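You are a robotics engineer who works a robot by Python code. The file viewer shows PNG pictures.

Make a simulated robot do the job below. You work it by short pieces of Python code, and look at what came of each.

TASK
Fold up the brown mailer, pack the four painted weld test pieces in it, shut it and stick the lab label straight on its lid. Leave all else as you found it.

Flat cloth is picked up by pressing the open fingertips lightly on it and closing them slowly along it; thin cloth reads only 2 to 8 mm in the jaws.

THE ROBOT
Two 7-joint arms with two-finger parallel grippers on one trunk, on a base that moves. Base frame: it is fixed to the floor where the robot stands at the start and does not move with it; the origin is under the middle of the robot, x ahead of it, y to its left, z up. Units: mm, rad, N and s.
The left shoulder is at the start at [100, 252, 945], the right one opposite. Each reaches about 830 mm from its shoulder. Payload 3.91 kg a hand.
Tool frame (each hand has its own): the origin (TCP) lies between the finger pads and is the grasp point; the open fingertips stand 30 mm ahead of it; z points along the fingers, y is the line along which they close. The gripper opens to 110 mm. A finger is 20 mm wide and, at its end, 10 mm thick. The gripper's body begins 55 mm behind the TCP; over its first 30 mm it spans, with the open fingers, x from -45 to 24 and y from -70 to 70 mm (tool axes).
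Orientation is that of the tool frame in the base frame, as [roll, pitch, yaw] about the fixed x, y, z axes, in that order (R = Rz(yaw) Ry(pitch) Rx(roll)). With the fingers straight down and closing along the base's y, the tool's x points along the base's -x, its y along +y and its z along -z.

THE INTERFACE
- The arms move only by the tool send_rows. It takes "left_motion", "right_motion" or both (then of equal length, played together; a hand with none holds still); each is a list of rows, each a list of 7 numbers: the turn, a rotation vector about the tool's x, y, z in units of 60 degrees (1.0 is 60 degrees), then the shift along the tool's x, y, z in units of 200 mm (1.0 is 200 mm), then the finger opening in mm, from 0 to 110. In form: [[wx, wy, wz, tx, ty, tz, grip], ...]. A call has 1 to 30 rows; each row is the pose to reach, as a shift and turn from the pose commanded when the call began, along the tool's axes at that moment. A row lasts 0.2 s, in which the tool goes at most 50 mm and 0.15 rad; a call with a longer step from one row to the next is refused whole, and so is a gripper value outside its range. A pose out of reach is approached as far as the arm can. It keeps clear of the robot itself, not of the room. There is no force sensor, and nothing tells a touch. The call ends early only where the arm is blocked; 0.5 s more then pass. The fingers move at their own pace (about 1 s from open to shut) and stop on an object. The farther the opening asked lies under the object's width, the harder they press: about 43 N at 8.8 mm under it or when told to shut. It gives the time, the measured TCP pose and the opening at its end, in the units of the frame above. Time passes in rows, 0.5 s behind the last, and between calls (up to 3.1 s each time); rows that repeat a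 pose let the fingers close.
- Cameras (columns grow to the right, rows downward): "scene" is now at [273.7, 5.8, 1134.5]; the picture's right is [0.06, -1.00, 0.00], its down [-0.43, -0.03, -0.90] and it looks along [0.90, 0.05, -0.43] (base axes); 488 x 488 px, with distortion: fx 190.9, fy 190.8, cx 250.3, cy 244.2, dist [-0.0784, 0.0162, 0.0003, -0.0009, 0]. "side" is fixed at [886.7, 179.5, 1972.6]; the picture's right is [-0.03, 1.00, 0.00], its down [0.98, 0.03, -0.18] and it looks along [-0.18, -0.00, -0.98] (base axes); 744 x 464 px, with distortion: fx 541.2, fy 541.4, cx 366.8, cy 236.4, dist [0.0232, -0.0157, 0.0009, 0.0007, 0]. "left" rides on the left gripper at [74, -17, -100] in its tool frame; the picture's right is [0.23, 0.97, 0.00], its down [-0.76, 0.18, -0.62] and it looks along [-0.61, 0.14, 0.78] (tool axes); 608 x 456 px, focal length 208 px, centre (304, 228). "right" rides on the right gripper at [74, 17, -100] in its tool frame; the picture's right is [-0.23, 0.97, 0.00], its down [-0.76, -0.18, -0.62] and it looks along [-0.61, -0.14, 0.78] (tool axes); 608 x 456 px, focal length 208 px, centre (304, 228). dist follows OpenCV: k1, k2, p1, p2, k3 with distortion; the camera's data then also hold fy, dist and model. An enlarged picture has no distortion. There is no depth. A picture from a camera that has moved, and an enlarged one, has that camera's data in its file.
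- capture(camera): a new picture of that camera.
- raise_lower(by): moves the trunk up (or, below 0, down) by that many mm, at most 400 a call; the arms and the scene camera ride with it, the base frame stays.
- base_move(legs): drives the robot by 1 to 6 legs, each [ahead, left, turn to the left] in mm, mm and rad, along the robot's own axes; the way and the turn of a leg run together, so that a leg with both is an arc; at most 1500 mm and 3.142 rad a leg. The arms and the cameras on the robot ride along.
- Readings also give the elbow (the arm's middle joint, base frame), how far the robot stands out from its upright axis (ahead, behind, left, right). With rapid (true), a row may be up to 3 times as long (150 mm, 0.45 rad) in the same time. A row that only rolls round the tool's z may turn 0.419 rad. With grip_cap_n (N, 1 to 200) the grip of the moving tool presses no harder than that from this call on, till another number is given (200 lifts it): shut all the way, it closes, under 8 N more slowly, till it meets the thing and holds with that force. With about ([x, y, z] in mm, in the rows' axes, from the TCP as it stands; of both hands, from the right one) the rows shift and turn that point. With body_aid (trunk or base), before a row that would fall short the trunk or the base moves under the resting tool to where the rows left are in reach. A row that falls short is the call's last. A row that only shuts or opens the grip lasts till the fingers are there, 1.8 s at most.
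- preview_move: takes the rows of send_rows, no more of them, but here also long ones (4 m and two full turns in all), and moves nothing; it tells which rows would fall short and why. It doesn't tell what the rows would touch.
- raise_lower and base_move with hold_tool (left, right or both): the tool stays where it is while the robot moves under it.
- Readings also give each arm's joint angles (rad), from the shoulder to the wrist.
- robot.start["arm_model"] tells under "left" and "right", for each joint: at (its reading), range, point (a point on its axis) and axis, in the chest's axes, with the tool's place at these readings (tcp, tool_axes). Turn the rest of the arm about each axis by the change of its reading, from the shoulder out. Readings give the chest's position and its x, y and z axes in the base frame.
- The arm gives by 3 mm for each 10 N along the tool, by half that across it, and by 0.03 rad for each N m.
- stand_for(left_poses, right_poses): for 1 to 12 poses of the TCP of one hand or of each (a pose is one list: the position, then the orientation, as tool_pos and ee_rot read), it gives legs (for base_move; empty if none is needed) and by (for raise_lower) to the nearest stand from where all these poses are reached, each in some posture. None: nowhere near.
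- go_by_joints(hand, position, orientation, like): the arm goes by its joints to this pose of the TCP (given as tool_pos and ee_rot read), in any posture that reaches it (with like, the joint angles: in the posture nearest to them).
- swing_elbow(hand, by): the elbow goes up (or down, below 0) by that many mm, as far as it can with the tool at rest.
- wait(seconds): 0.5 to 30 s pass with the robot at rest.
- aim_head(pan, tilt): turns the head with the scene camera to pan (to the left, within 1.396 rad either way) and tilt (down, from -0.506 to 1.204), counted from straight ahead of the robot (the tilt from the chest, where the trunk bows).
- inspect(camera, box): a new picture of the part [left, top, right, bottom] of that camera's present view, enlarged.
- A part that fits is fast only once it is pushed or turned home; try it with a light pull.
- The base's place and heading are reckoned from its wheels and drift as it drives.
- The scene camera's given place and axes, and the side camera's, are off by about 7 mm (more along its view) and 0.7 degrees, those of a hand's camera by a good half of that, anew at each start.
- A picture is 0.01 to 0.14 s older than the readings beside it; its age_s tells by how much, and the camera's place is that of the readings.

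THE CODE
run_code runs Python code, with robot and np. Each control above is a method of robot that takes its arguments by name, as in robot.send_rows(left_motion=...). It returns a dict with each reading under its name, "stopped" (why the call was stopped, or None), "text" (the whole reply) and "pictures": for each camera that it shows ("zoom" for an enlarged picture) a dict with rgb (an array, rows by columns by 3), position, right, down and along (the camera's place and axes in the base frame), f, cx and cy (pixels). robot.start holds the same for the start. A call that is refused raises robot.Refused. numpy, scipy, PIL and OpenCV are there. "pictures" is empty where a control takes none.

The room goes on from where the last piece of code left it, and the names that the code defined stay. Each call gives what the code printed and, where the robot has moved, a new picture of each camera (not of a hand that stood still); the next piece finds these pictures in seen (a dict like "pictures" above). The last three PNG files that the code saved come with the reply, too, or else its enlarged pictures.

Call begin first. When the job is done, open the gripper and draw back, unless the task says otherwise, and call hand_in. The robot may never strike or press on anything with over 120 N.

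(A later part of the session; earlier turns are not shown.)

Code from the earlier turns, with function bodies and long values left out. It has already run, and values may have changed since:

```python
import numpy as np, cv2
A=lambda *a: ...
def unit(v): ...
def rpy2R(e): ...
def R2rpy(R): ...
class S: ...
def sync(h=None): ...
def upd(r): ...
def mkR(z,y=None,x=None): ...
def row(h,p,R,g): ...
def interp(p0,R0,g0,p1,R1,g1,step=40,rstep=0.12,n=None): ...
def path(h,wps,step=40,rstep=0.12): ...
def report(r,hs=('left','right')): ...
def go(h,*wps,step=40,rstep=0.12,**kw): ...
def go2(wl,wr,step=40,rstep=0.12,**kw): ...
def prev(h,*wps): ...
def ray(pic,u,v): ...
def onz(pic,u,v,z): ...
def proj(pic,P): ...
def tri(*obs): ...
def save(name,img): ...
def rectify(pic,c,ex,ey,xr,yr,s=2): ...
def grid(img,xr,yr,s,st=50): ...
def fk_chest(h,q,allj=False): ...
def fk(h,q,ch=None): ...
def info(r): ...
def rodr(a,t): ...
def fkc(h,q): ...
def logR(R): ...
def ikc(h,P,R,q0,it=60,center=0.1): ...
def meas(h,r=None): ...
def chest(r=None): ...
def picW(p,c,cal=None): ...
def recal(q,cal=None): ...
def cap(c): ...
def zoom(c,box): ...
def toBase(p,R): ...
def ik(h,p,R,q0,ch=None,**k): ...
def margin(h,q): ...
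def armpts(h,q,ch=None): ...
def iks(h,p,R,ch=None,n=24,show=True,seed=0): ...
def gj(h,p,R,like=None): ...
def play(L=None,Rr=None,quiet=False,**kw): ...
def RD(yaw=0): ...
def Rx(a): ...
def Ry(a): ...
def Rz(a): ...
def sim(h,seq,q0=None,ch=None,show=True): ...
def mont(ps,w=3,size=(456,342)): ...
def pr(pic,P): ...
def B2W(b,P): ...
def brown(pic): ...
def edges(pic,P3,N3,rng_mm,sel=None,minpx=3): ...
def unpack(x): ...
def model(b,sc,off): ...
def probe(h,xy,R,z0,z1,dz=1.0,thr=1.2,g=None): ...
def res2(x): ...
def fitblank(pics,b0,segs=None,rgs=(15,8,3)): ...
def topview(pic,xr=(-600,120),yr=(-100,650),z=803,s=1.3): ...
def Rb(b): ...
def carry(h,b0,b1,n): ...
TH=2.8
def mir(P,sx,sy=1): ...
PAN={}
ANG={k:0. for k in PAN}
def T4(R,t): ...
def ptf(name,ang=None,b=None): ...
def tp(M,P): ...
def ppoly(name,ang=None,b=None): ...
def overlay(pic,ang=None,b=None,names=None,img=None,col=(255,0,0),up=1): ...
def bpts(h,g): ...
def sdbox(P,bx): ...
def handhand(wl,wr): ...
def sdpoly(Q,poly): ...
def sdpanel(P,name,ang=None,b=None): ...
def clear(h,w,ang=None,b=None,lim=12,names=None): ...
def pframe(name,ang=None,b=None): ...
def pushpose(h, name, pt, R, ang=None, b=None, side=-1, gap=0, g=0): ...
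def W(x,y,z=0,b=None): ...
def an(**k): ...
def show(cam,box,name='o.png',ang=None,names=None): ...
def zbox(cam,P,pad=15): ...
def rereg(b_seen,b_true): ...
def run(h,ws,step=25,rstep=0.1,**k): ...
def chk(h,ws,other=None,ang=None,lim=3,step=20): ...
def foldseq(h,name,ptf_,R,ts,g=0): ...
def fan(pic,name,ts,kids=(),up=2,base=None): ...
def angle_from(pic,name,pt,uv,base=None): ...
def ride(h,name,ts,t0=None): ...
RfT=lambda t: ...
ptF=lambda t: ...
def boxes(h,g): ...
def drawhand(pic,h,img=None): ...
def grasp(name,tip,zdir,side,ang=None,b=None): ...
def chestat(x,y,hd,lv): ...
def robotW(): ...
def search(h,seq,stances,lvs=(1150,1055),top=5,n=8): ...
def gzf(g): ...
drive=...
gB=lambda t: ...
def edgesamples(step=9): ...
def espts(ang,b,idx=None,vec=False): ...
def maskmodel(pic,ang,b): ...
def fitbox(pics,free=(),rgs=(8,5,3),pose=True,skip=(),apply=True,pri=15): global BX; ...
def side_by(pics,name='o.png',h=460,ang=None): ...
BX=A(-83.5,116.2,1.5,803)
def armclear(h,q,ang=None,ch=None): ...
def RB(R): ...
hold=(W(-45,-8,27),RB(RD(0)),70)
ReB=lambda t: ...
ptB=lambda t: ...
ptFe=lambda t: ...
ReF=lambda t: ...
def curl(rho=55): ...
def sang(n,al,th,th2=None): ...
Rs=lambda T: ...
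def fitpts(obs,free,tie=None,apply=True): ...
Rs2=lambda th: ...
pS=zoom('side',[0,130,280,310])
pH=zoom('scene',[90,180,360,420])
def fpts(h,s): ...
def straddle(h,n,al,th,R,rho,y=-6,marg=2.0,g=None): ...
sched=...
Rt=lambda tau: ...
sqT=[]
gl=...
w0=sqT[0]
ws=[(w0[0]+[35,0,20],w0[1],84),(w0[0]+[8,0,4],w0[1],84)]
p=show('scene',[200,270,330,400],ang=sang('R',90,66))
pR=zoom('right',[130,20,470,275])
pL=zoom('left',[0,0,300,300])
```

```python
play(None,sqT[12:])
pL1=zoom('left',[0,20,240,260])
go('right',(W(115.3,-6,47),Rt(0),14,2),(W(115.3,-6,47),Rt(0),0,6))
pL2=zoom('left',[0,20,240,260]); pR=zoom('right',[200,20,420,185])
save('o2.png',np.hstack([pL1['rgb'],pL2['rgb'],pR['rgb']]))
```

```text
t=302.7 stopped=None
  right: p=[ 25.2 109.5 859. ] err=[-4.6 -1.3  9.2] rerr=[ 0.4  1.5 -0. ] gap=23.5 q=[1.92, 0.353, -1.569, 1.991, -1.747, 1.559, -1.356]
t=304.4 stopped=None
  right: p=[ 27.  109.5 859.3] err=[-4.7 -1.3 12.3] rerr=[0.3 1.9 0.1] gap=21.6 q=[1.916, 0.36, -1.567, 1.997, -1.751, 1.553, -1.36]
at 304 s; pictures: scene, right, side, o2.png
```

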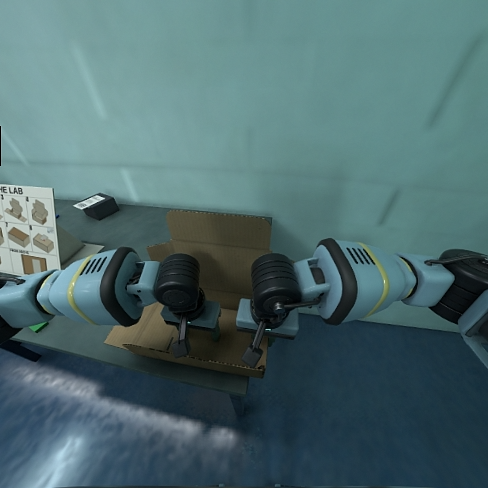

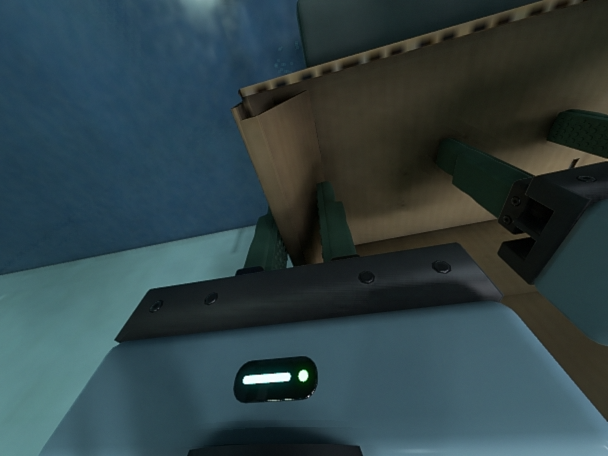

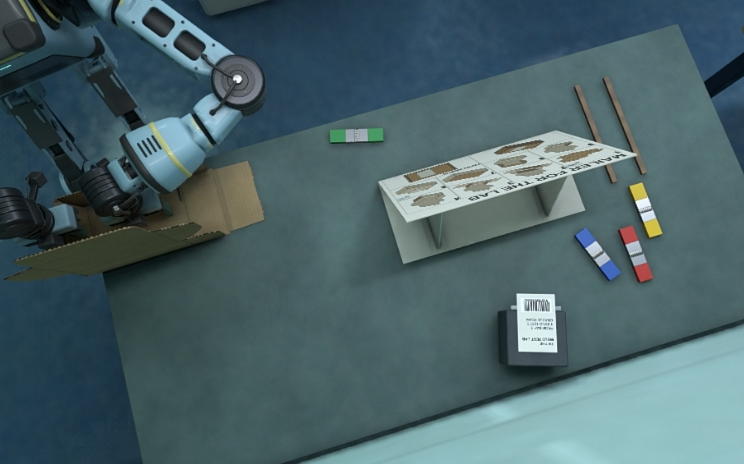

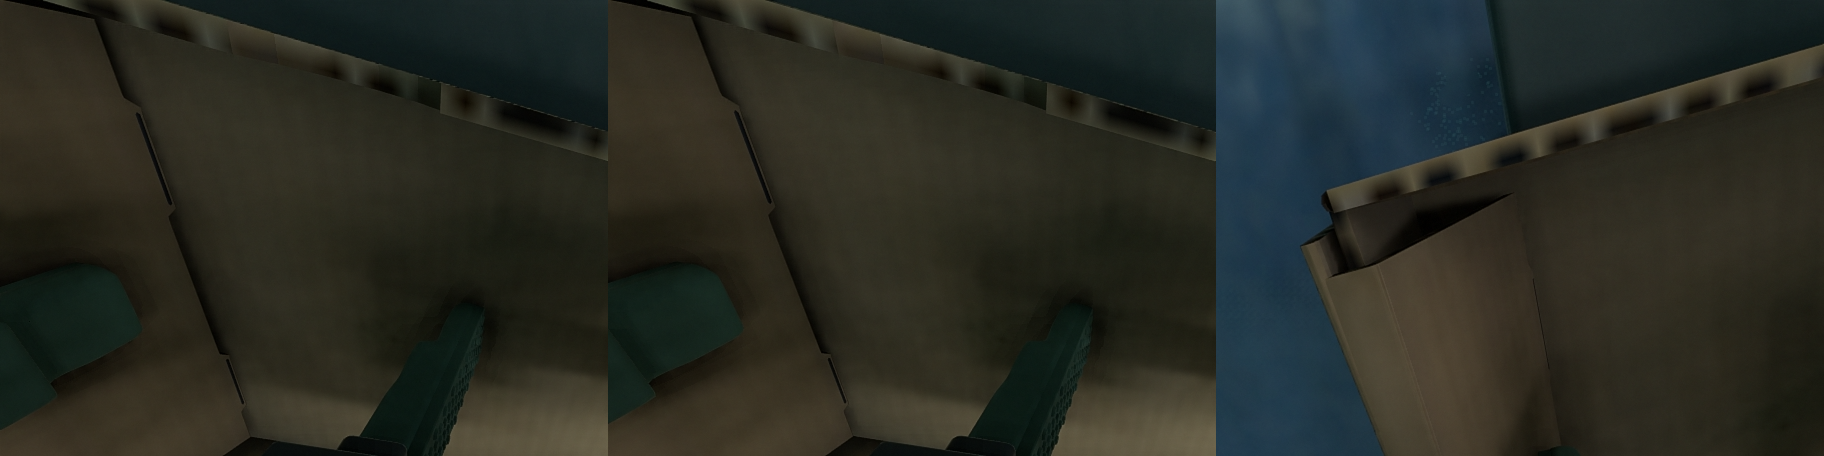

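```python
go('right',(W(114,-6,60),Rt(0),0,5),(None,None,0,3))
pL2=zoom('left',[0,20,240,260]); pR=zoom('right',[200,20,420,185]); pS=zoom('scene',[235,325,295,385])
save('o2.png',np.hstack([pL2['rgb'],pR['rgb'],pS['rgb'][:456]]))
```

```text
t=306.1 stopped=None
  right: p=[ 32.6 110.2 862.2] err=[ 2.2 -0.5  2.2] rerr=[ 0.1 -0.  -0. ] gap=8.2 q=[1.929, 0.356, -1.569, 1.995, -1.728, 1.585, -1.356]
at 306 s; pictures: scene, right, side, o2.png
```

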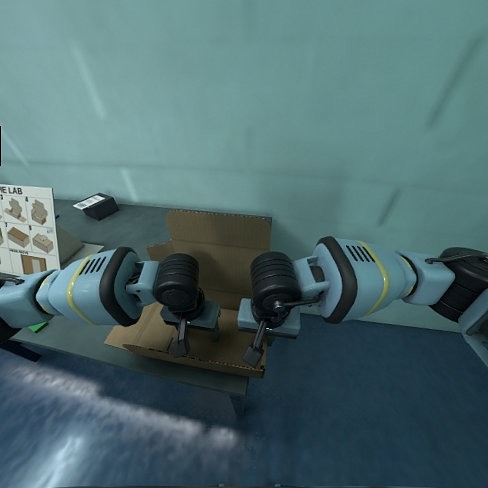

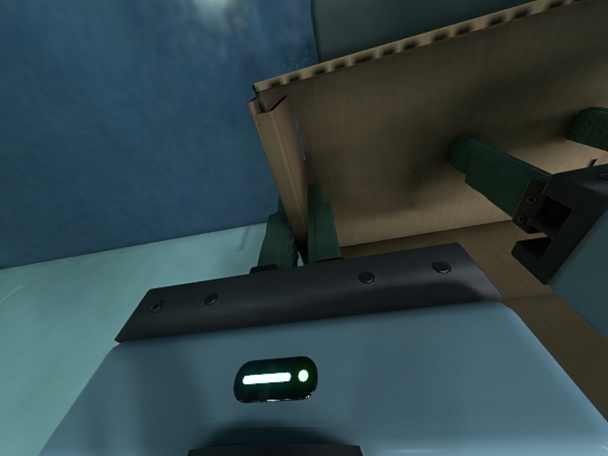

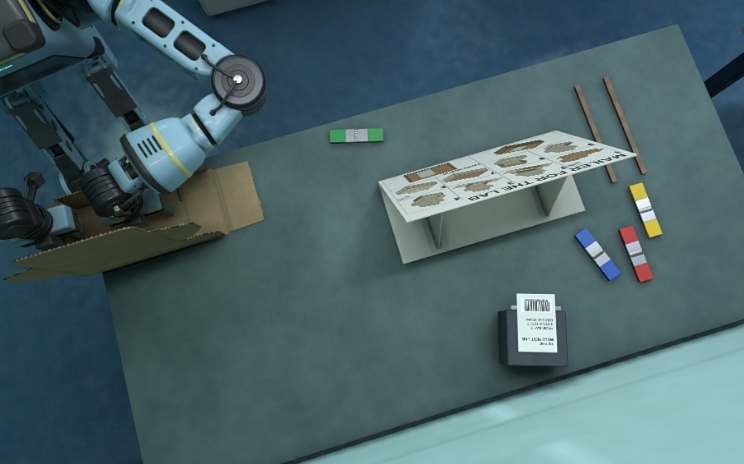

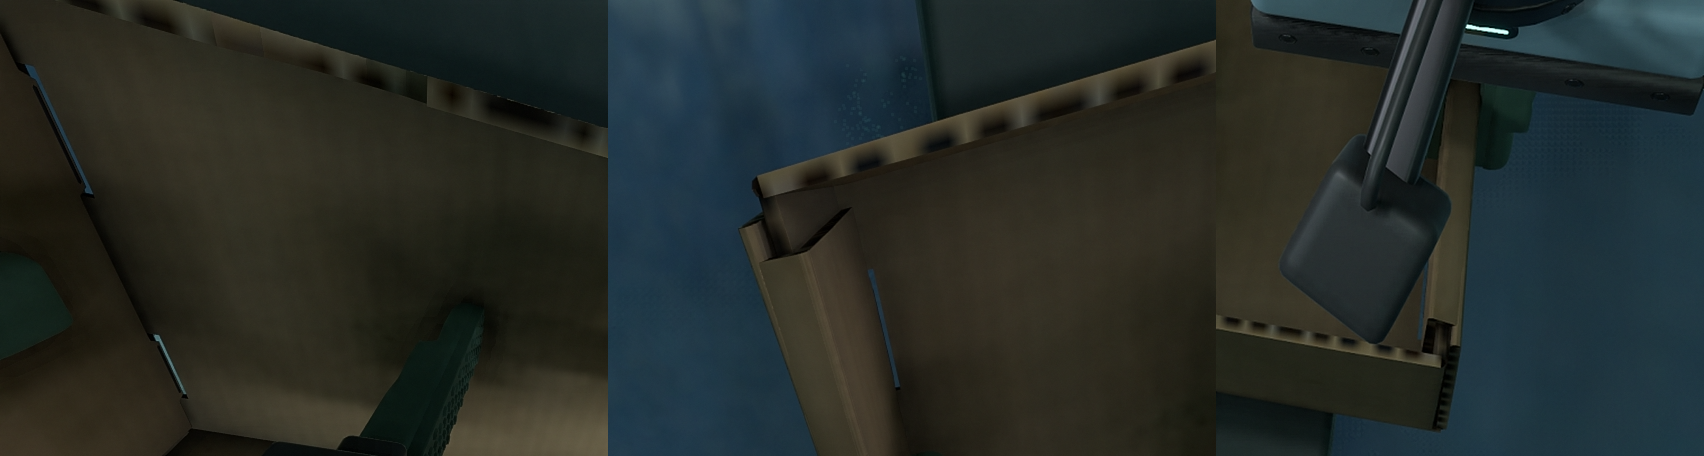

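```python
go('right',(W(115.5,-6,59),Rt(0),0,2),(None,None,14,3),(None,None,22,3),(None,None,36,3))
pL2=zoom('left',[0,20,240,260]); pR=zoom('right',[200,20,420,185]); pS=zoom('scene',[235,325,295,385])
save('o2.png',np.hstack([pL2['rgb'],pR['rgb'],pS['rgb'][:456]]))
```

```text
t=309.0 stopped=None
  right: p=[ 33.4 109.1 860.4] err=[ 1.5 -1.7  1.4] rerr=[ 0.2  0.1 -0. ] gap=36.5 q=[1.925, 0.358, -1.573, 1.997, -1.735, 1.581, -1.356]
at 309 s; pictures: scene, right, side, o2.png
```

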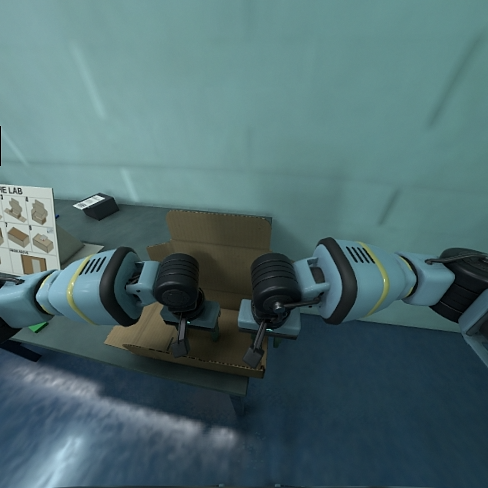

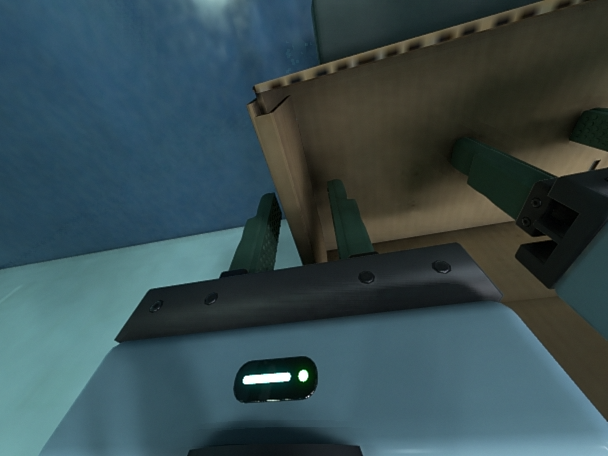

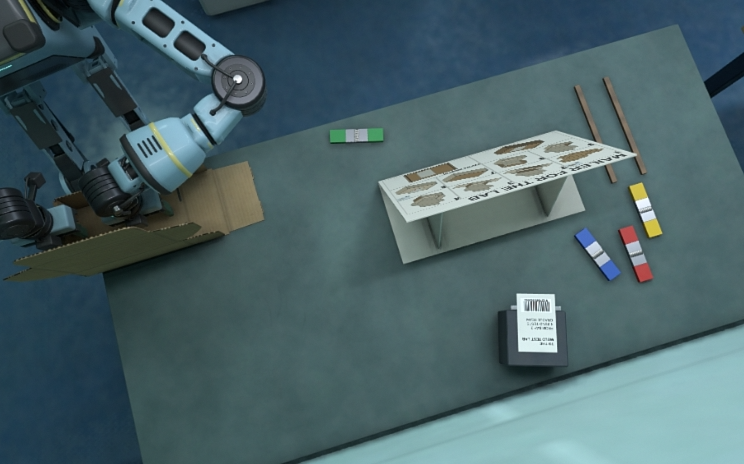

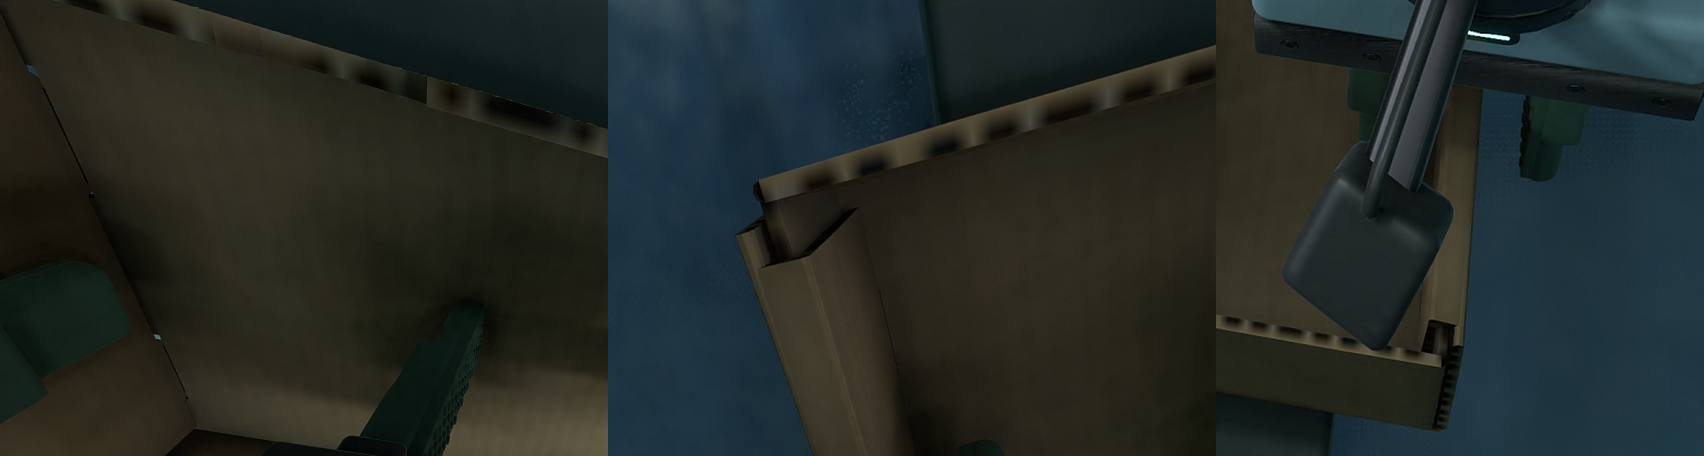

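```python
ANG.update(oR=89.5,bR=90,iR=90.5,eFR=90,eBR=90,F=84)
go('left',(W(-45,-8,150),),step=25); go('left',(W(-220,-130,210),),step=30)
go('right',(W(116,-6,68),Rt(0),20,2),(None,None,0,6),grip_cap_n=20)
b1=A(-130,105,20,803); sq=carry('right',BX,b1,16); sim('right',sq); play(None,sq); BX=b1.copy()
go('right',(None,None,36,4)); go('right',(W(116,-6,150),),step=20); go('right',(W(190,-60,210),),step=30)
pS=zoom('side',[0,120,280,300]); pH=zoom('scene',[70,180,340,420])
fitbox([pH,pS],['F','B','lid','oR','eFL','eBL'],rgs=(10,5,3)); side_by([pH,pS])
```

```text
t=310.4 stopped=None
  left: p=[-127.4  106.2  953.3] err=[1.2 0.6 3.3] rerr=[-0.1 -0.   0. ] gap=69.3 q=[1.991, 0.623, -1.335, 2.087, 1.593, -1.765, 1.318]
t=312.5 stopped=None
  left: p=[-300.   -20.6 1013.4] err=[ 1.2 -0.9  3.4] rerr=[ 0.  -0.2  0. ] gap=69.3 q=[2.028, 1.346, -1.105, 2.428, 1.88, -1.841, 0.981]
t=315.2 stopped=None
  right: p=[ 33.7 109.8 868.8] err=[ 1.3 -1.1  0.8] rerr=[ 0.1  0.1 -0. ] gap=9.0 q=[1.937, 0.36, -1.559, 2.0, -1.716, 1.592, -1.356]
right worst err 0.0 min margins [0.86, 0.6, 0.84, 0.53, 1.17, 0.45, 1.24] end q [2.11, 0.2, -1.73, 1.76, -1.58, 1.41, -1.76]
t=318.9 stopped=None
  right: p=[-20.7 137.2 869. ] err=[-1.8 -1.9  1. ] rerr=[0.1 0.1 0.2] gap=9.0 q=[1.955, 0.209, -1.562, 1.77, -1.7, 1.576, -1.768]
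t=320.2 stopped=None
  right: p=[-20.8 137.1 869. ] err=[-1.9 -1.9  1. ] rerr=[0.1 0.1 0.2] gap=35.9 q=[1.955, 0.211, -1.562, 1.77, -1.7, 1.576, -1.768]
t=321.6 stopped=None
  right: p=[-15.6 138.4 952.3] err=[ 3.3 -0.6  2.3] rerr=[0.  0.2 0.2] gap=35.9 q=[2.077, 0.211, -1.447, 1.777, -1.555, 1.689, -1.761]
t=322.9 stopped=None
  right: p=[  70.3  112.9 1011.1] err=[ 1.2 -0.7  1.1] rerr=[0.  0.2 0.2] gap=35.9 q=[2.222, 0.464, -1.395, 2.051, -1.356, 1.719, -1.712]
box [-130.5  103.2   20. ] {'F': (86.7, 0.3), 'B': (86.6, 0.3), 'lid': (1.1, 0.5), 'oR': (90.3, 0.2), 'eFL': (-0.6, 0.4), 'eBL': (-0.6, 0.4)} n [157, 152] med 0.50
at 323 s; pictures: scene, right, left, side, o.png
```

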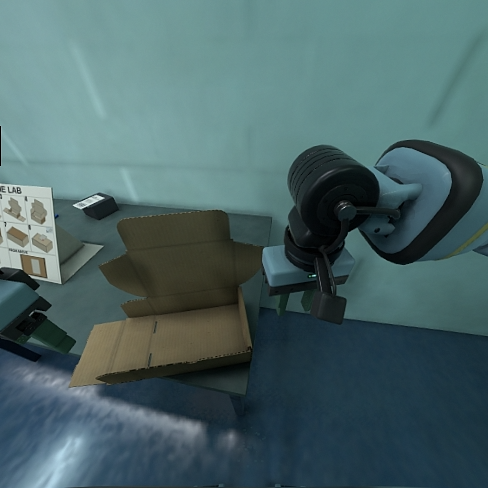

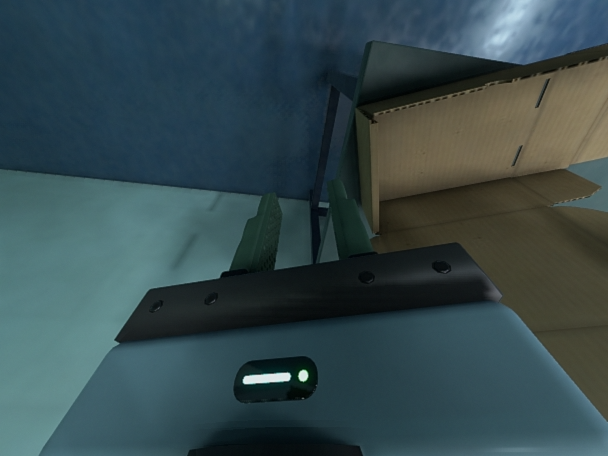

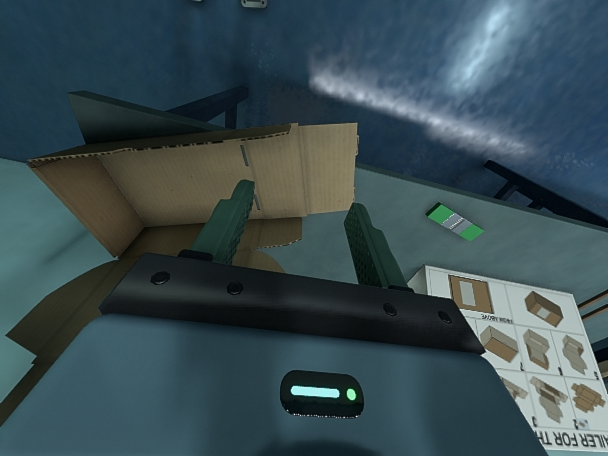

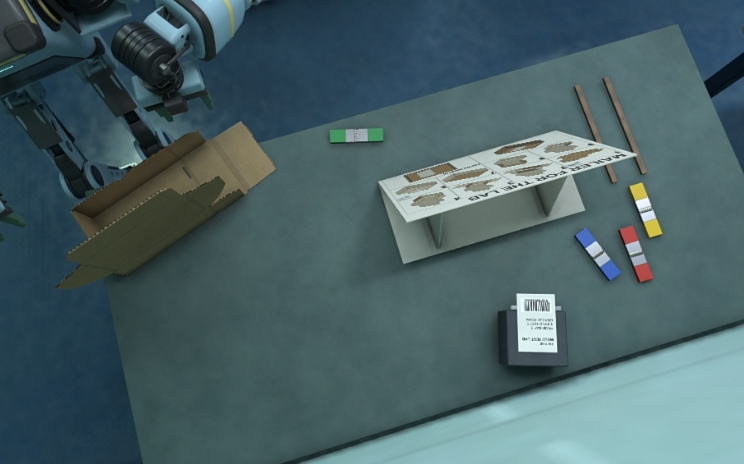

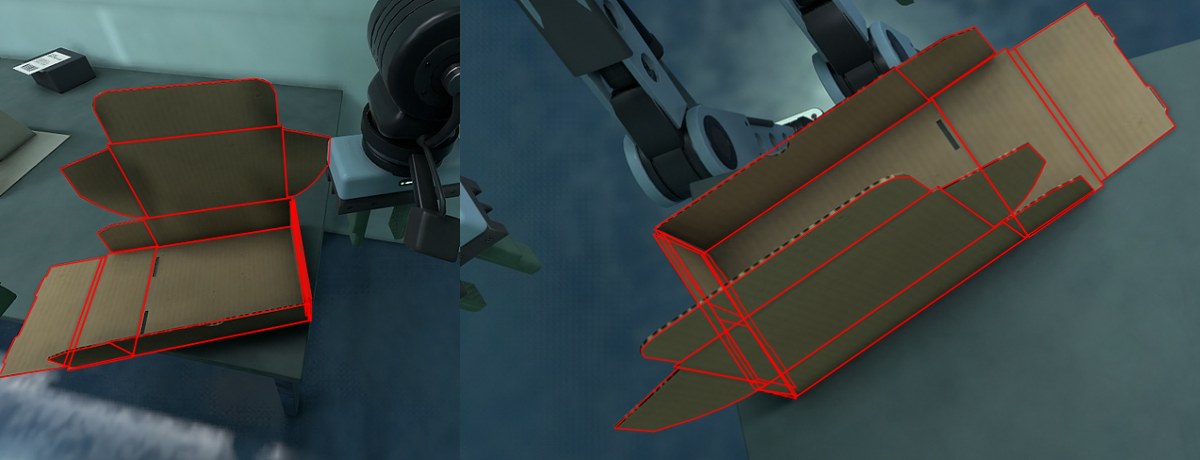

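```python
drive(-135,-345,10); upd(robot.wait(seconds=0.5)); sync()
def reregbox(boxH,boxS,free=()):
    global BX
    pS=zoom('side',boxS); _,bs=fitbox([pS],free,rgs=(6,4,3),apply=False)
    pH=zoom('scene',boxH); _,bh=fitbox([pH],free,rgs=(14,8,4,3),apply=False)
    rereg(bh,bs); BX=bs.copy(); return pS,pH
go('right',(W(150,-110,230),),step=30)
pS,pH=reregbox([110,180,380,420],[0,120,280,300])
pH=zoom('scene',[110,180,380,420]); side_by([pH,pS])
```

```text
robot [-138.4 -340.2    9.5] None []
t=327.7 stopped=None
  right: p=[  49.8   51.8 1029.1] err=[ 1.8  0.6 -0.9] rerr=[-0.1 -0.   0. ] gap=35.9 q=[2.213, 1.072, -1.271, 2.321, -1.239, 1.82, -2.026]
box [-130.5  102.8   20.1] {} n [155] med 0.32
box [-134.9  103.8   20.1] {} n [182] med 0.34
at 328 s; pictures: scene, right, left, side, o.png
```

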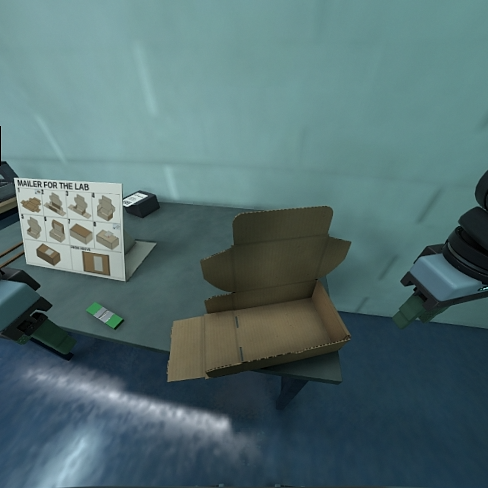

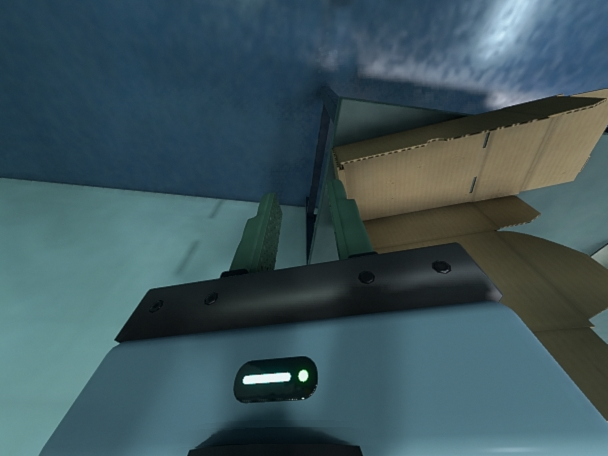

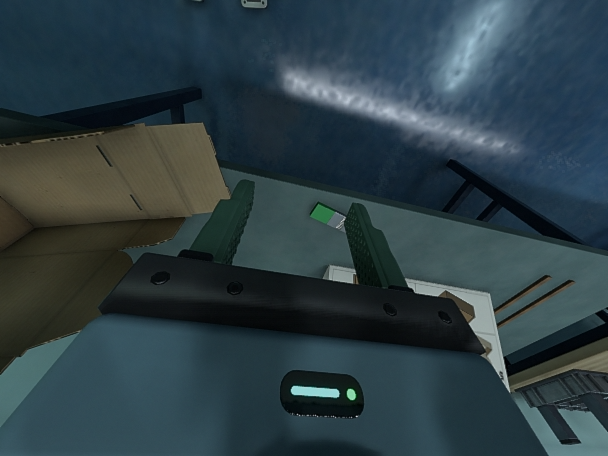

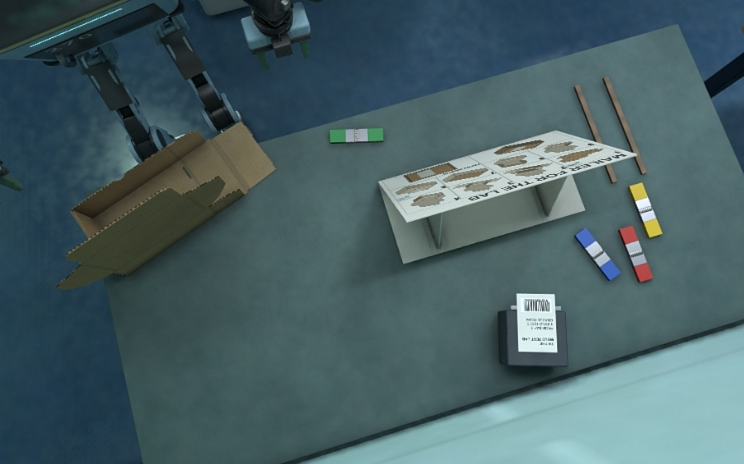

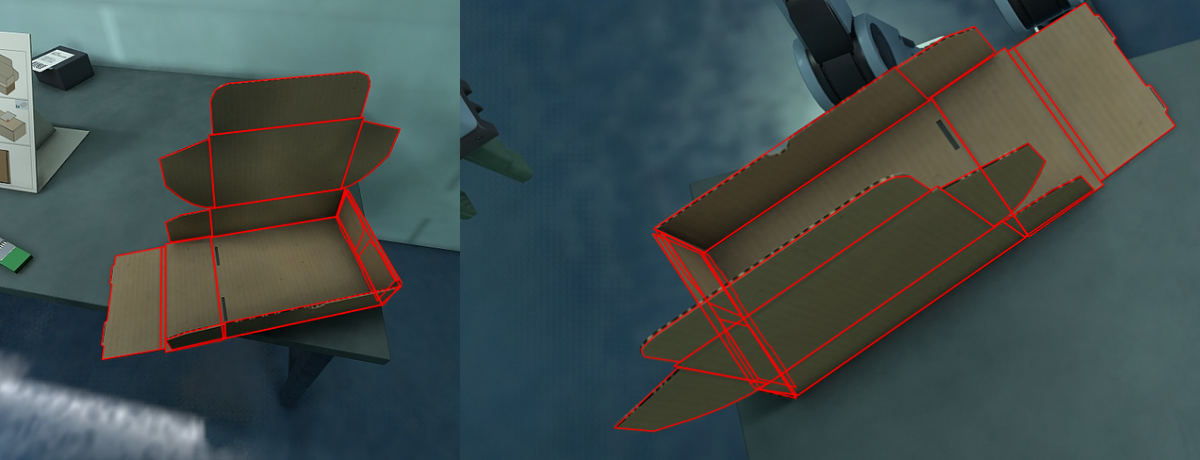

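```python
holdR=(W(44,-8,27),RB(RD(0)),70)
wr=[(W(44,-12,170),holdR[1],70),(W(44,-8,45),holdR[1],70)]
chk('right',wr,lim=15); _,qs=sim('right',path('right',wr)); print([armclear('right',q) for q in qs[::3]])
LeB=lambda t: RB(Rz(-np.interp(t,[0,60,140],[8,-5,-30]))@Ry(-45)@RD(0))
ptBL=lambda t:(-172,114)
sqBL=foldseq('left','eBL',ptBL,LeB,range(0,141,7))
for t,w in list(zip(range(0,141,7),sqBL))[::5]: print(t,w[0],clear('left',w,an(eBL=t),lim=12),handhand(w,holdR))
R0=LeB(0); p0=pushpose('left','eBL',ptBL(0),R0,an(eBL=0),gap=5)
wl=[(W(-300,20,160),RB(Ry(-30)@RD(0)),0),(W(-250,85,75),R0,0),(p0+RB(np.eye(3))@A(-40,0,8),R0,0),(p0,R0,0)]; chk('left',wl,holdR,lim=10)
_,qs=sim('left',path('left',wl)+sqBL); print([armclear('left',q) for q in qs[::4]])
```

```text
right worst err 0.0 min margins [0.7, 1.01, 0.81, 0.21, 1.19, 0.22, 1.0] end q [2.06, 0.6, -1.76, 2.0, -1.67, 1.4, -1.92]
  near: {('tip-1', 'bot'): 12.1} hands: (324.2, 'body', 'body')
right worst err 0.0 min margins [0.73, 1.01, 0.83, 0.23, 1.18, 0.24, 1.02] end q [2.05, 0.61, -1.74, 2.0, -1.68, 1.41, -1.93]
[(169, 'tuck'), (93, 'tuck'), (51, 'tuck')]
0 [-343.9  124.6  859.4] [(0.0, 'tipb-1', 'eBL'), (0.7, 'fin-1', 'eBL'), (3.6, 'fin1', 'eBL')] (164.7, 'tip-1', 'body')
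35 [-327.8   90.2  861.5] [(0.0, 'tip-1', 'eBL'), (5.4, 'fin-1', 'eBL'), (9.1, 'body', 'dL')] (149.2, 'tip-1', 'body')
70 [-295.7   70.6  863.1] [(0.0, 'tip-1', 'eBL'), (10.4, 'fin-1', 'eBL')] (122.0, 'tip-1', 'body')
105 [-257.2   72.4  863.5] [(-0.0, 'tip-1', 'eBL')] (86.8, 'tip-1', 'body')
140 [-229.9   92.1  862.8] [(-0.0, 'tip-1', 'eBL'), (11.9, 'fin-1', 'eBL')] (60.3, 'fin-1', 'body')
left worst err 0.0 min margins [0.94, 1.24, 1.33, 0.11, 0.99, 0.25, 1.8] end q [1.57, 0.87, -1.22, 1.83, 1.75, -0.98, 0.8]
  near: {('tip-1', 'eBL'): 8.3, ('tipb-1', 'eBL'): 4.1, ('fin-1', 'eBL'): 4.6, ('fin1', 'eBL'): 7.1} hands: (166.9, 'tip-1', 'body')
left worst err 0.0 min margins [0.95, 0.99, 1.31, 0.11, 0.99, 0.26, 0.84] end q [1.34, 0.58, -1.15, 2.25, 0.63, -1.23, 2.16]
[(226, 'board'), (175, 'board'), (85, 'board'), (96, 'board'), (103, 'dL'), (99, 'dL'), (95, 'dL'), (89, 'dL'), (84, 'dL')]
at 328 s; pictures: none, as the robot has not moved
```

```python
run('right',wr,step=30); go('right',(holdR[0],None,None,5))
run('left',wl,step=18)
play(sqBL+[sqBL[-1]])
play(foldseq('left','eBL',ptBL,LeB,range(132,60,-10)))
ANG['eBL']=92
p2=zoom('scene',[180,270,290,380]); p3=zoom('right',[368,0,608,240])
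save('o.png',np.hstack([fan(p2,'eBL',[80,90,100],up=1)[:456],fan(p3,'eBL',[80,90,100],up=1)]))
ptFL=lambda t:(-172,-114)
LeF=lambda t:RB(Rz(-np.interp(t,[0,140],[0,22]))@Ry(-np.interp(t,[0,35,140],[0,8,30]))@RD(0))
sqFL=foldseq('left','eFL',ptFL,LeF,range(7,141,7))
R0=LeF(0); p0=pushpose('left','eFL',ptFL(0),R0,an(eFL=0),gap=6)
wl=[(W(-205,-10,75),RB(Ry(-12)@RD(0)),0),(W(-218,-60,70),R0,0),(W(-218,-98,68),R0,0),(p0,R0,0)]; chk('left',wl,lim=10); r=prev('left',*wl); sim('left',path('left',wl)+sqFL)
```

```text
t=330.5 stopped=None
  right: p=[-85.3 112.8 846.2] err=[1.1 2.5 1.2] rerr=[-0.   0.1 -0.2] gap=69.9 q=[1.909, 0.616, -1.566, 1.993, -1.744, 1.539, -1.948]
t=331.6 stopped=None
  right: p=[-86.2 112.8 833.5] err=[0.2 2.4 6.5] rerr=[ 0.2  0.  -0.2] gap=70.0 q=[1.887, 0.611, -1.58, 1.983, -1.775, 1.522, -1.95]
t=336.0 stopped=None
  left: p=[-346.1  130.5  859.1] err=[-0.5  1.3 -0. ] rerr=[-0.1 -0.1 -0. ] gap=0.1 q=[1.593, 0.873, -1.251, 1.826, 1.78, -0.969, 0.787]
t=340.7 stopped=None
  left: p=[-230.9   92.   862.7] err=[-1.  -0.1 -0.1] rerr=[0.2 0.2 0.2] gap=0.1 q=[1.47, 0.625, -1.286, 2.244, 0.635, -1.162, 2.257]
t=342.8 stopped=None
  left: p=[-305.    74.9  860.6] err=[-0.8  1.4 -2.2] rerr=[0.1 0.2 0. ] gap=0.1 q=[1.592, 0.941, -1.36, 2.182, 1.299, -0.794, 1.463]
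left worst err 0.0 min margins [0.94, 0.86, 0.88, 0.06, 1.43, 0.44, 0.92] end q [2.03, 0.45, -1.68, 2.34, 1.44, -1.51, 2.08]
  near: {('fin-1', 'eFL'): 5.5, ('tipb-1', 'eFL'): 5.9, ('fin1', 'eFL'): 5.7, ('tipb1', 'eFL'): 5.9} hands: (99.3, 'body', 'body2')
every row is in reach
left worst err 0.0 min margins [0.95, 0.86, 0.9, 0.06, 1.38, 0.43, 0.92] end q [1.8, 0.56, -1.48, 2.06, 1.49, -1.13, 1.25]
at 343 s; pictures: scene, right, left, side, o.png
```

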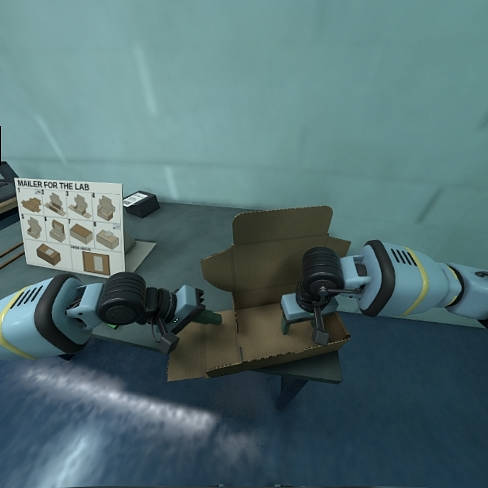

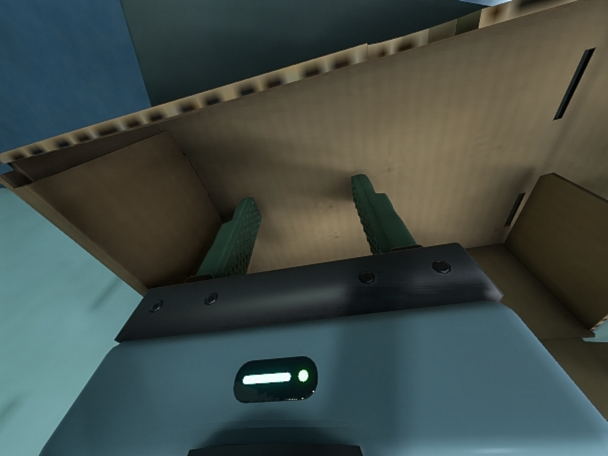

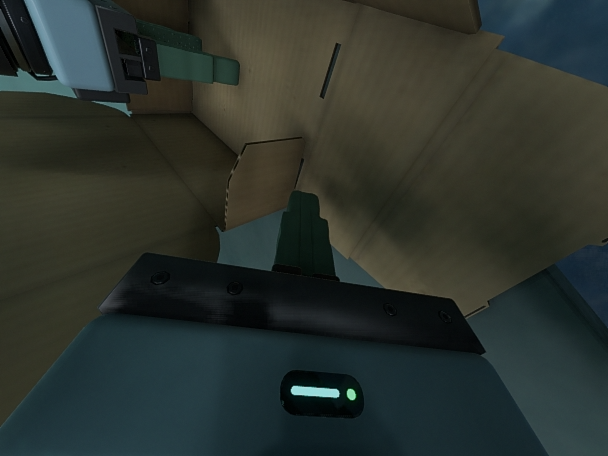

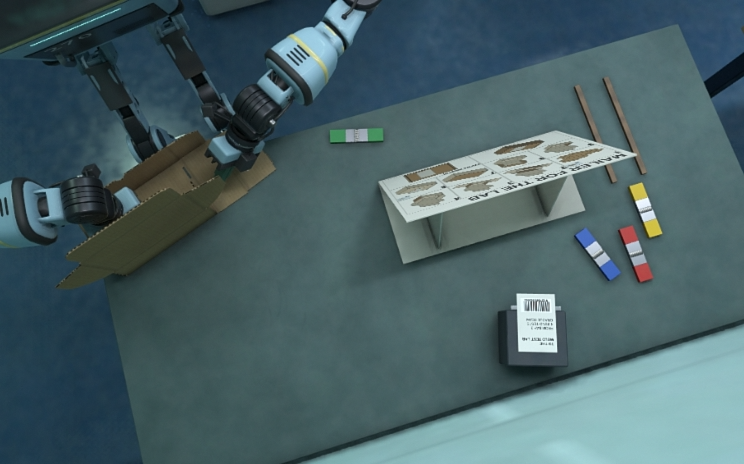

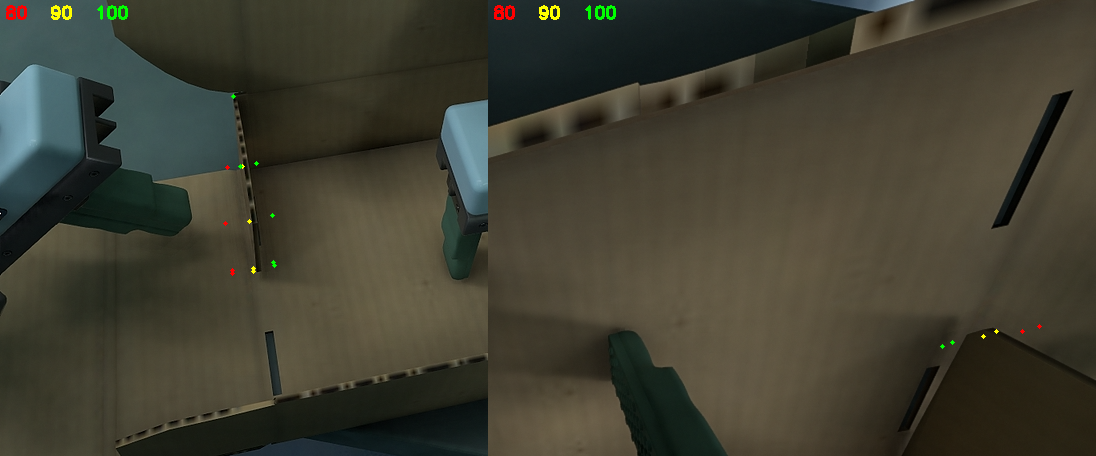

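```python
run('left',wl,step=15)
play(sqFL+[sqFL[-1]])
play(foldseq('left','eFL',ptFL,LeF,range(132,60,-10)))
go('left',(W(-200,-20,110),RB(Ry(-20)@RD(0))),step=20)
ANG['eFL']=91.5
p2=zoom('scene',[180,280,290,390])
save('o.png',fan(p2,'eFL',[80,90,100],up=1))
# lift path: outer wall up first, then the double crease
cvL=[(a,min(a/12,6.5)) for a in range(0,85,6)]+[(87,8),(89,10),(90,13),(90,17),(90,21),(90,25),(90,29),(90,33),(90,37),(90,40),(90,43),(90,46),(90,49),(90,52)]
def LsR(al,th):
    T=al+2*th
    return RB(Rz(np.interp(T,[0,60],[25,0]))@Ry(-np.interp(T,[0,100,180,200],[60,48,25,22]))@RD(0))
def LsP(al,th): return (-np.interp(al+2*th,[0,40,200],[262,256,252]),np.interp(al,[0,50],[-45,-12]))
sqS=[(pushpose('left','iL',LsP(al,th),LsR(al,th),sang('L',al,th)),LsR(al,th),0) for al,th in cvL]
for (al,th),w in list(zip(cvL,sqS))[::4]: print(al,th,w[0],clear('left',w,sang('L',al,th),lim=15),handhand(w,holdR))
R0=LsR(0,0); p0=pushpose('left','iL',LsP(0,0),R0,sang('L',0,0),gap=4); dv=RB(np.eye(3))@A(-40,-15,0)
wl=[(W(-325,-65,70),RB(Rz(15)@Ry(-45)@RD(0)),0),(p0+dv,R0,0),(p0,R0,0)]; chk('left',wl,lim=15); sim('left',path('left',wl)+sqS); prev('left',*wl)
```

```text
t=346.6 stopped=None
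  left: p=[-260.4  -49.7  867.1] err=[-2.  -1.3 -0.7] rerr=[ 0.1 -0.  -0. ] gap=0.1 q=[1.878, 0.466, -1.546, 2.349, 1.384, -1.655, 2.059]
t=351.1 stopped=None
  left: p=[-208.5   44.6  866. ] err=[ 0.7 -0.  -1.6] rerr=[ 0.1  0.2 -0.3] gap=0.1 q=[1.726, 0.557, -1.4, 2.056, 1.456, -1.194, 1.232]
t=353.2 stopped=None
  left: p=[-273.1   12.2  868.4] err=[-1.4 -1.4 -2.2] rerr=[0.1 0.2 0.1] gap=0.1 q=[1.829, 0.641, -1.471, 2.236, 1.368, -1.419, 1.597]
t=354.2 stopped=None
  left: p=[-311.7   15.8  908.9] err=[-0.2  0.5 -1.1] rerr=[ 0.1  0.1 -0.1] gap=0.1 q=[1.866, 0.834, -1.375, 2.325, 1.449, -1.346, 1.658]
0 0.0 [-379.4  -47.9  784.4] [(0.0, 'fin-1', 'iL'), (10.1, 'tipb-1', 'iL')] (253.1, 'tip-1', 'fin1')
24 2.0 [-379.8  -25.6  859.7] [(-0.0, 'fin-1', 'iL'), (6.2, 'tipb-1', 'iL')] (228.9, 'tip-1', 'body')
48 4.0 [-348.4    8.1  920. ] [(-0.0, 'tip-1', 'iL'), (5.0, 'fin-1', 'iL')] (187.5, 'tip-1', 'body')
72 6.0 [-296.1   29.4  952.1] [(0.0, 'tip-1', 'iL'), (13.6, 'fin-1', 'iL')] (133.4, 'tip-1', 'body2')
89 10 [-247.3   47.3  957.3] [(0.0, 'tip-1', 'iL')] (82.5, 'tip-1', 'body2')
90 25 [-216.3   58.6  943.3] [(-0.0, 'tip-1', 'iL')] (51.9, 'tip-1', 'body2')
90 40 [-201.1   64.1  923.6] [(-0.0, 'tip1', 'iL')] (37.1, 'tip-1', 'body')
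90 52 [-196.9   65.7  905.8] [(-0.0, 'tip1', 'iL')] (31.5, 'body', 'wrist')
left worst err 65.4 min margins [1.15, 0.93, 0.97, 0.0, 1.45, 0.74, 0.0] end q [0.65, 1.34, -1.03, 2.4, -0.04, -0.24, 2.4]
  near: {('fin-1', 'iL'): 3.4, ('tipb-1', 'iL'): 14.1} hands: (168.0, 'body', 'body2')
left worst err 65.4 min margins [1.05, 0.86, 0.91, 0.0, 1.19, 0.72, 0.0] end q [1.91, 0.46, -1.45, 2.07, 1.37, -1.29, 1.79]
left hand would fall short: row 1, 2, 3 (row 1: joint 4 at its end (1 is at the shoulder); short by 77.0 mm and 0.297 rad; another posture of the arm reaches the last pose; with body_aid the robot looks for a place from which the rows are in reach)
at 354 s; pictures: scene, left, side, o.png
```

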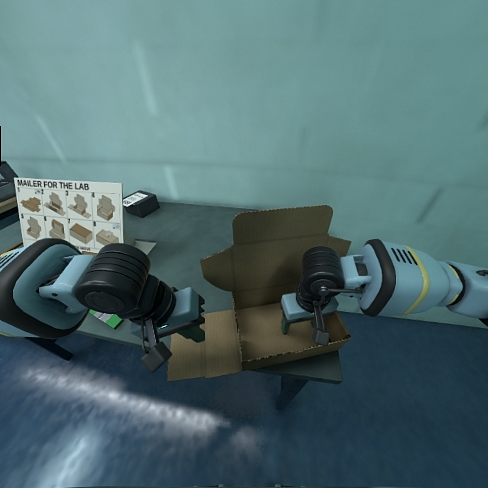

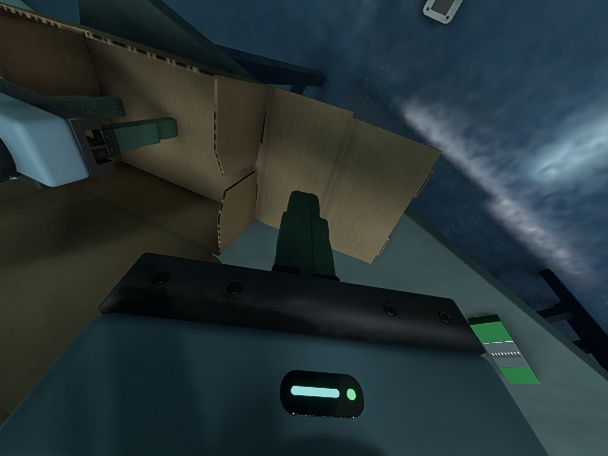

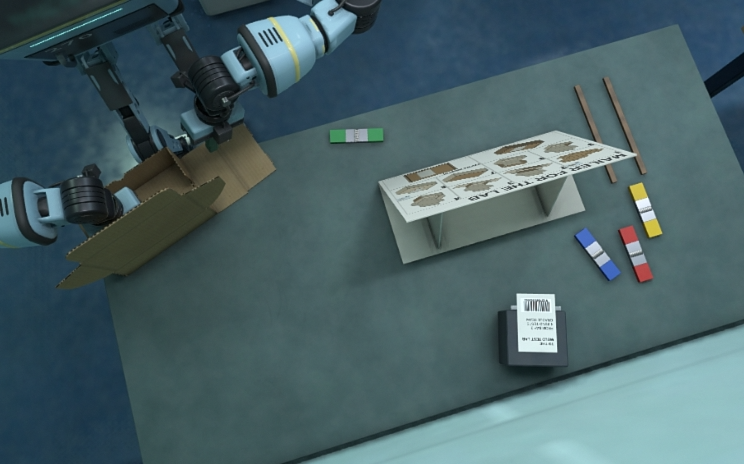

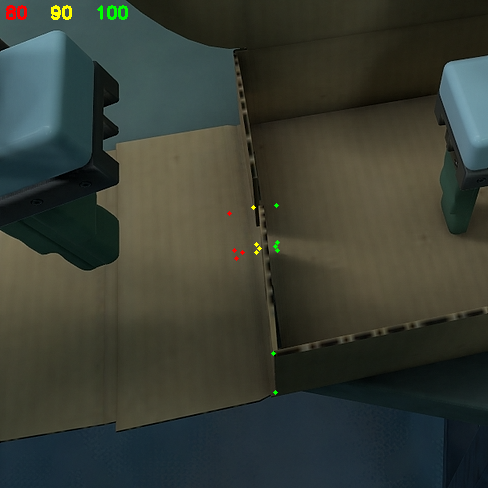

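```python
ANG['eFL']=94
for yaw,tilt,roll in [(-10,55,-10),(-20,55,-10),(-20,50,0),(-10,62,-25),(-30,55,-15)]:
    def LsR(al,th):
        T=al+2*th
        return RB(Rz(np.interp(T,[0,40,110],[yaw,yaw,0]))@Ry(-np.interp(T,[0,100,180,200],[tilt,48,25,22]))@RD(np.interp(T,[0,80],[roll,0])))
    def LsP(al,th): return (-np.interp(al+2*th,[0,40,200],[262,256,252]),np.interp(al,[0,40],[-52,-12]))
    sqS=[(pushpose('left','iL',LsP(al,th),LsR(al,th),sang('L',al,th)),LsR(al,th),0) for al,th in cvL]
    R0=LsR(0,0); p0=pushpose('left','iL',LsP(0,0),R0,sang('L',0,0),gap=4); dv=RB(np.eye(3))@A(-32,0,0)
    wl=[(W(-300,-10,85),RB(Rz(yaw)@Ry(-35)@RD(roll)),0),(p0+dv+[0,0,50],R0,0),(p0+dv,R0,0),(p0,R0,0)]
    print(yaw,tilt,roll); chk('left',wl,lim=25); sim('left',path('left',wl)+sqS)
```

```text
-10 55 -10
left worst err 0.0 min margins [1.13, 1.12, 1.2, 0.16, 0.69, 0.72, 1.47] end q [1.2, 1.29, -1.32, 2.16, 2.01, -0.59, 0.1]
  near: {('tip1', 'iL'): 14.7, ('tip-1', 'iL'): 6.4, ('fin-1', 'iL'): 3.0, ('blk', 'table'): 10.7, ('tipb-1', 'iL'): 15.8, ('fin1', 'iL'): 18.4} hands: (165.0, 'body', 'body2')
left worst err 0.0 min margins [1.07, 0.86, 1.14, 0.16, 0.69, 0.7, 1.22] end q [1.89, 0.45, -1.43, 2.07, 1.36, -1.31, 1.79]
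-20 55 -10
left worst err 0.0 min margins [1.13, 1.2, 1.2, 0.18, 0.66, 0.72, 1.51] end q [1.21, 1.21, -1.27, 2.07, 2.07, -0.8, -0.02]
  near: {('tip1', 'iL'): 18.1, ('tip-1', 'iL'): 5.8, ('body', 'table'): 7.2, ('body2', 'table'): 6.8, ('tipb-1', 'iL'): 14.9, ('fin-1', 'iL'): 2.9, ('blk', 'table'): 4.4, ('neck', 'table'): 15.5, ('fin1', 'iL'): 17.7} hands: (164.4, 'body', 'body2')
left worst err 0.0 min margins [1.08, 0.86, 1.14, 0.18, 0.66, 0.69, 1.22] end q [1.89, 0.45, -1.43, 2.07, 1.36, -1.31, 1.79]
-20 50 0
left worst err 0.0 min margins [1.13, 1.21, 1.2, 0.18, 0.8, 0.72, 1.48] end q [1.26, 1.21, -1.31, 2.11, 1.93, -0.8, 0.3]
  near: {('tip1', 'iL'): 17.3, ('tip-1', 'iL'): 6.0, ('fin-1', 'iL'): 2.9, ('tipb-1', 'iL'): 17.5, ('blk', 'table'): 2.8, ('neck', 'table'): 18.3, ('body', 'table'): 17.2, ('body2', 'table'): 17.2, ('fin1', 'iL'): 18.4} hands: (164.7, 'body', 'body2')
left worst err 0.0 min margins [1.08, 0.86, 1.14, 0.18, 0.8, 0.69, 1.22] end q [1.89, 0.45, -1.43, 2.07, 1.36, -1.31, 1.79]
-10 62 -25
left worst err 0.0 min margins [1.13, 1.12, 1.2, 0.15, 0.45, 0.72, 1.51] end q [1.09, 1.28, -1.25, 2.1, 2.27, -0.6, -0.44]
  near: {('tip1', 'iL'): 15.9, ('body', 'table'): 12.6, ('tip-1', 'iL'): 9.3, ('body2', 'table'): 13.1, ('blk', 'table'): 12.9, ('tipb-1', 'iL'): 12.2, ('fin-1', 'iL'): 3.4, ('fin1', 'iL'): 17.3, ('neck', 'table'): 21.3} hands: (164.5, 'body', 'body2')
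left worst err 0.0 min margins [1.07, 0.86, 1.14, 0.15, 0.45, 0.7, 1.22] end q [1.89, 0.45, -1.43, 2.07, 1.36, -1.31, 1.79]
-30 55 -15
left worst err 0.0 min margins [1.13, 1.29, 1.2, 0.18, 0.66, 0.71, 1.53] end q [1.24, 1.13, -1.24, 1.97, 2.09, -0.99, -0.2]
  near: {('tip1', 'iL'): 11.0, ('body', 'table'): -10.2, ('body2', 'table'): -13.5, ('tip-1', 'iL'): 5.7, ('fin-1', 'iL'): 2.7, ('fin1', 'iL'): 16.0, ('tipb-1', 'iL'): 14.8, ('blk', 'table'): 2.4, ('neck', 'table'): 10.8, ('wrist', 'table'): 20.7, ('fin1', 'table'): 14.2, ('fin-1', 'table'): 21.3} hands: (161.5, 'body', 'body2')
left worst err 0.0 min margins [1.07, 0.86, 1.14, 0.18, 0.66, 0.7, 1.22] end q [1.89, 0.45, -1.43, 2.07, 1.36, -1.31, 1.79]
at 354 s; pictures: none, as the robot has not moved
```

```python
yaw,tilt,roll=-10,55,-10
sqS=[(pushpose('left','iL',LsP(al,th),LsR(al,th),sang('L',al,th)),LsR(al,th),0) for al,th in cvL]
R0=LsR(0,0); p0=pushpose('left','iL',LsP(0,0),R0,sang('L',0,0),gap=4)
wl=[(W(-300,-10,85),RB(Rz(yaw)@Ry(-35)@RD(roll)),0),(p0+dv+[0,0,50],R0,0),(p0+dv,R0,0),(p0,R0,0)]
run('left',wl,step=14)
play(sqS[:18])
p1=zoom('scene',[140,240,300,400])
save('o.png',np.hstack([p1['rgb'],overlay(p1,sang('L',*cvL[17]))]))
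```

```text
t=358.9 stopped=None
  left: p=[-382.7  -40.4  776.1] err=[ 0.2 -0.1 -2.1] rerr=[ 0.2  0.4 -0.1] gap=0.1 q=[1.319, 1.286, -1.473, 2.152, 2.049, -0.553, 0.065]
t=362.9 stopped=None
  left: p=[-240.1   50.6  954.6] err=[-1.6  0.1 -1.1] rerr=[0.2 0.3 0.1] gap=0.1 q=[1.929, 0.787, -1.429, 2.281, 1.414, -0.916, 1.696]
at 363 s; pictures: scene, left, side, o.png
```

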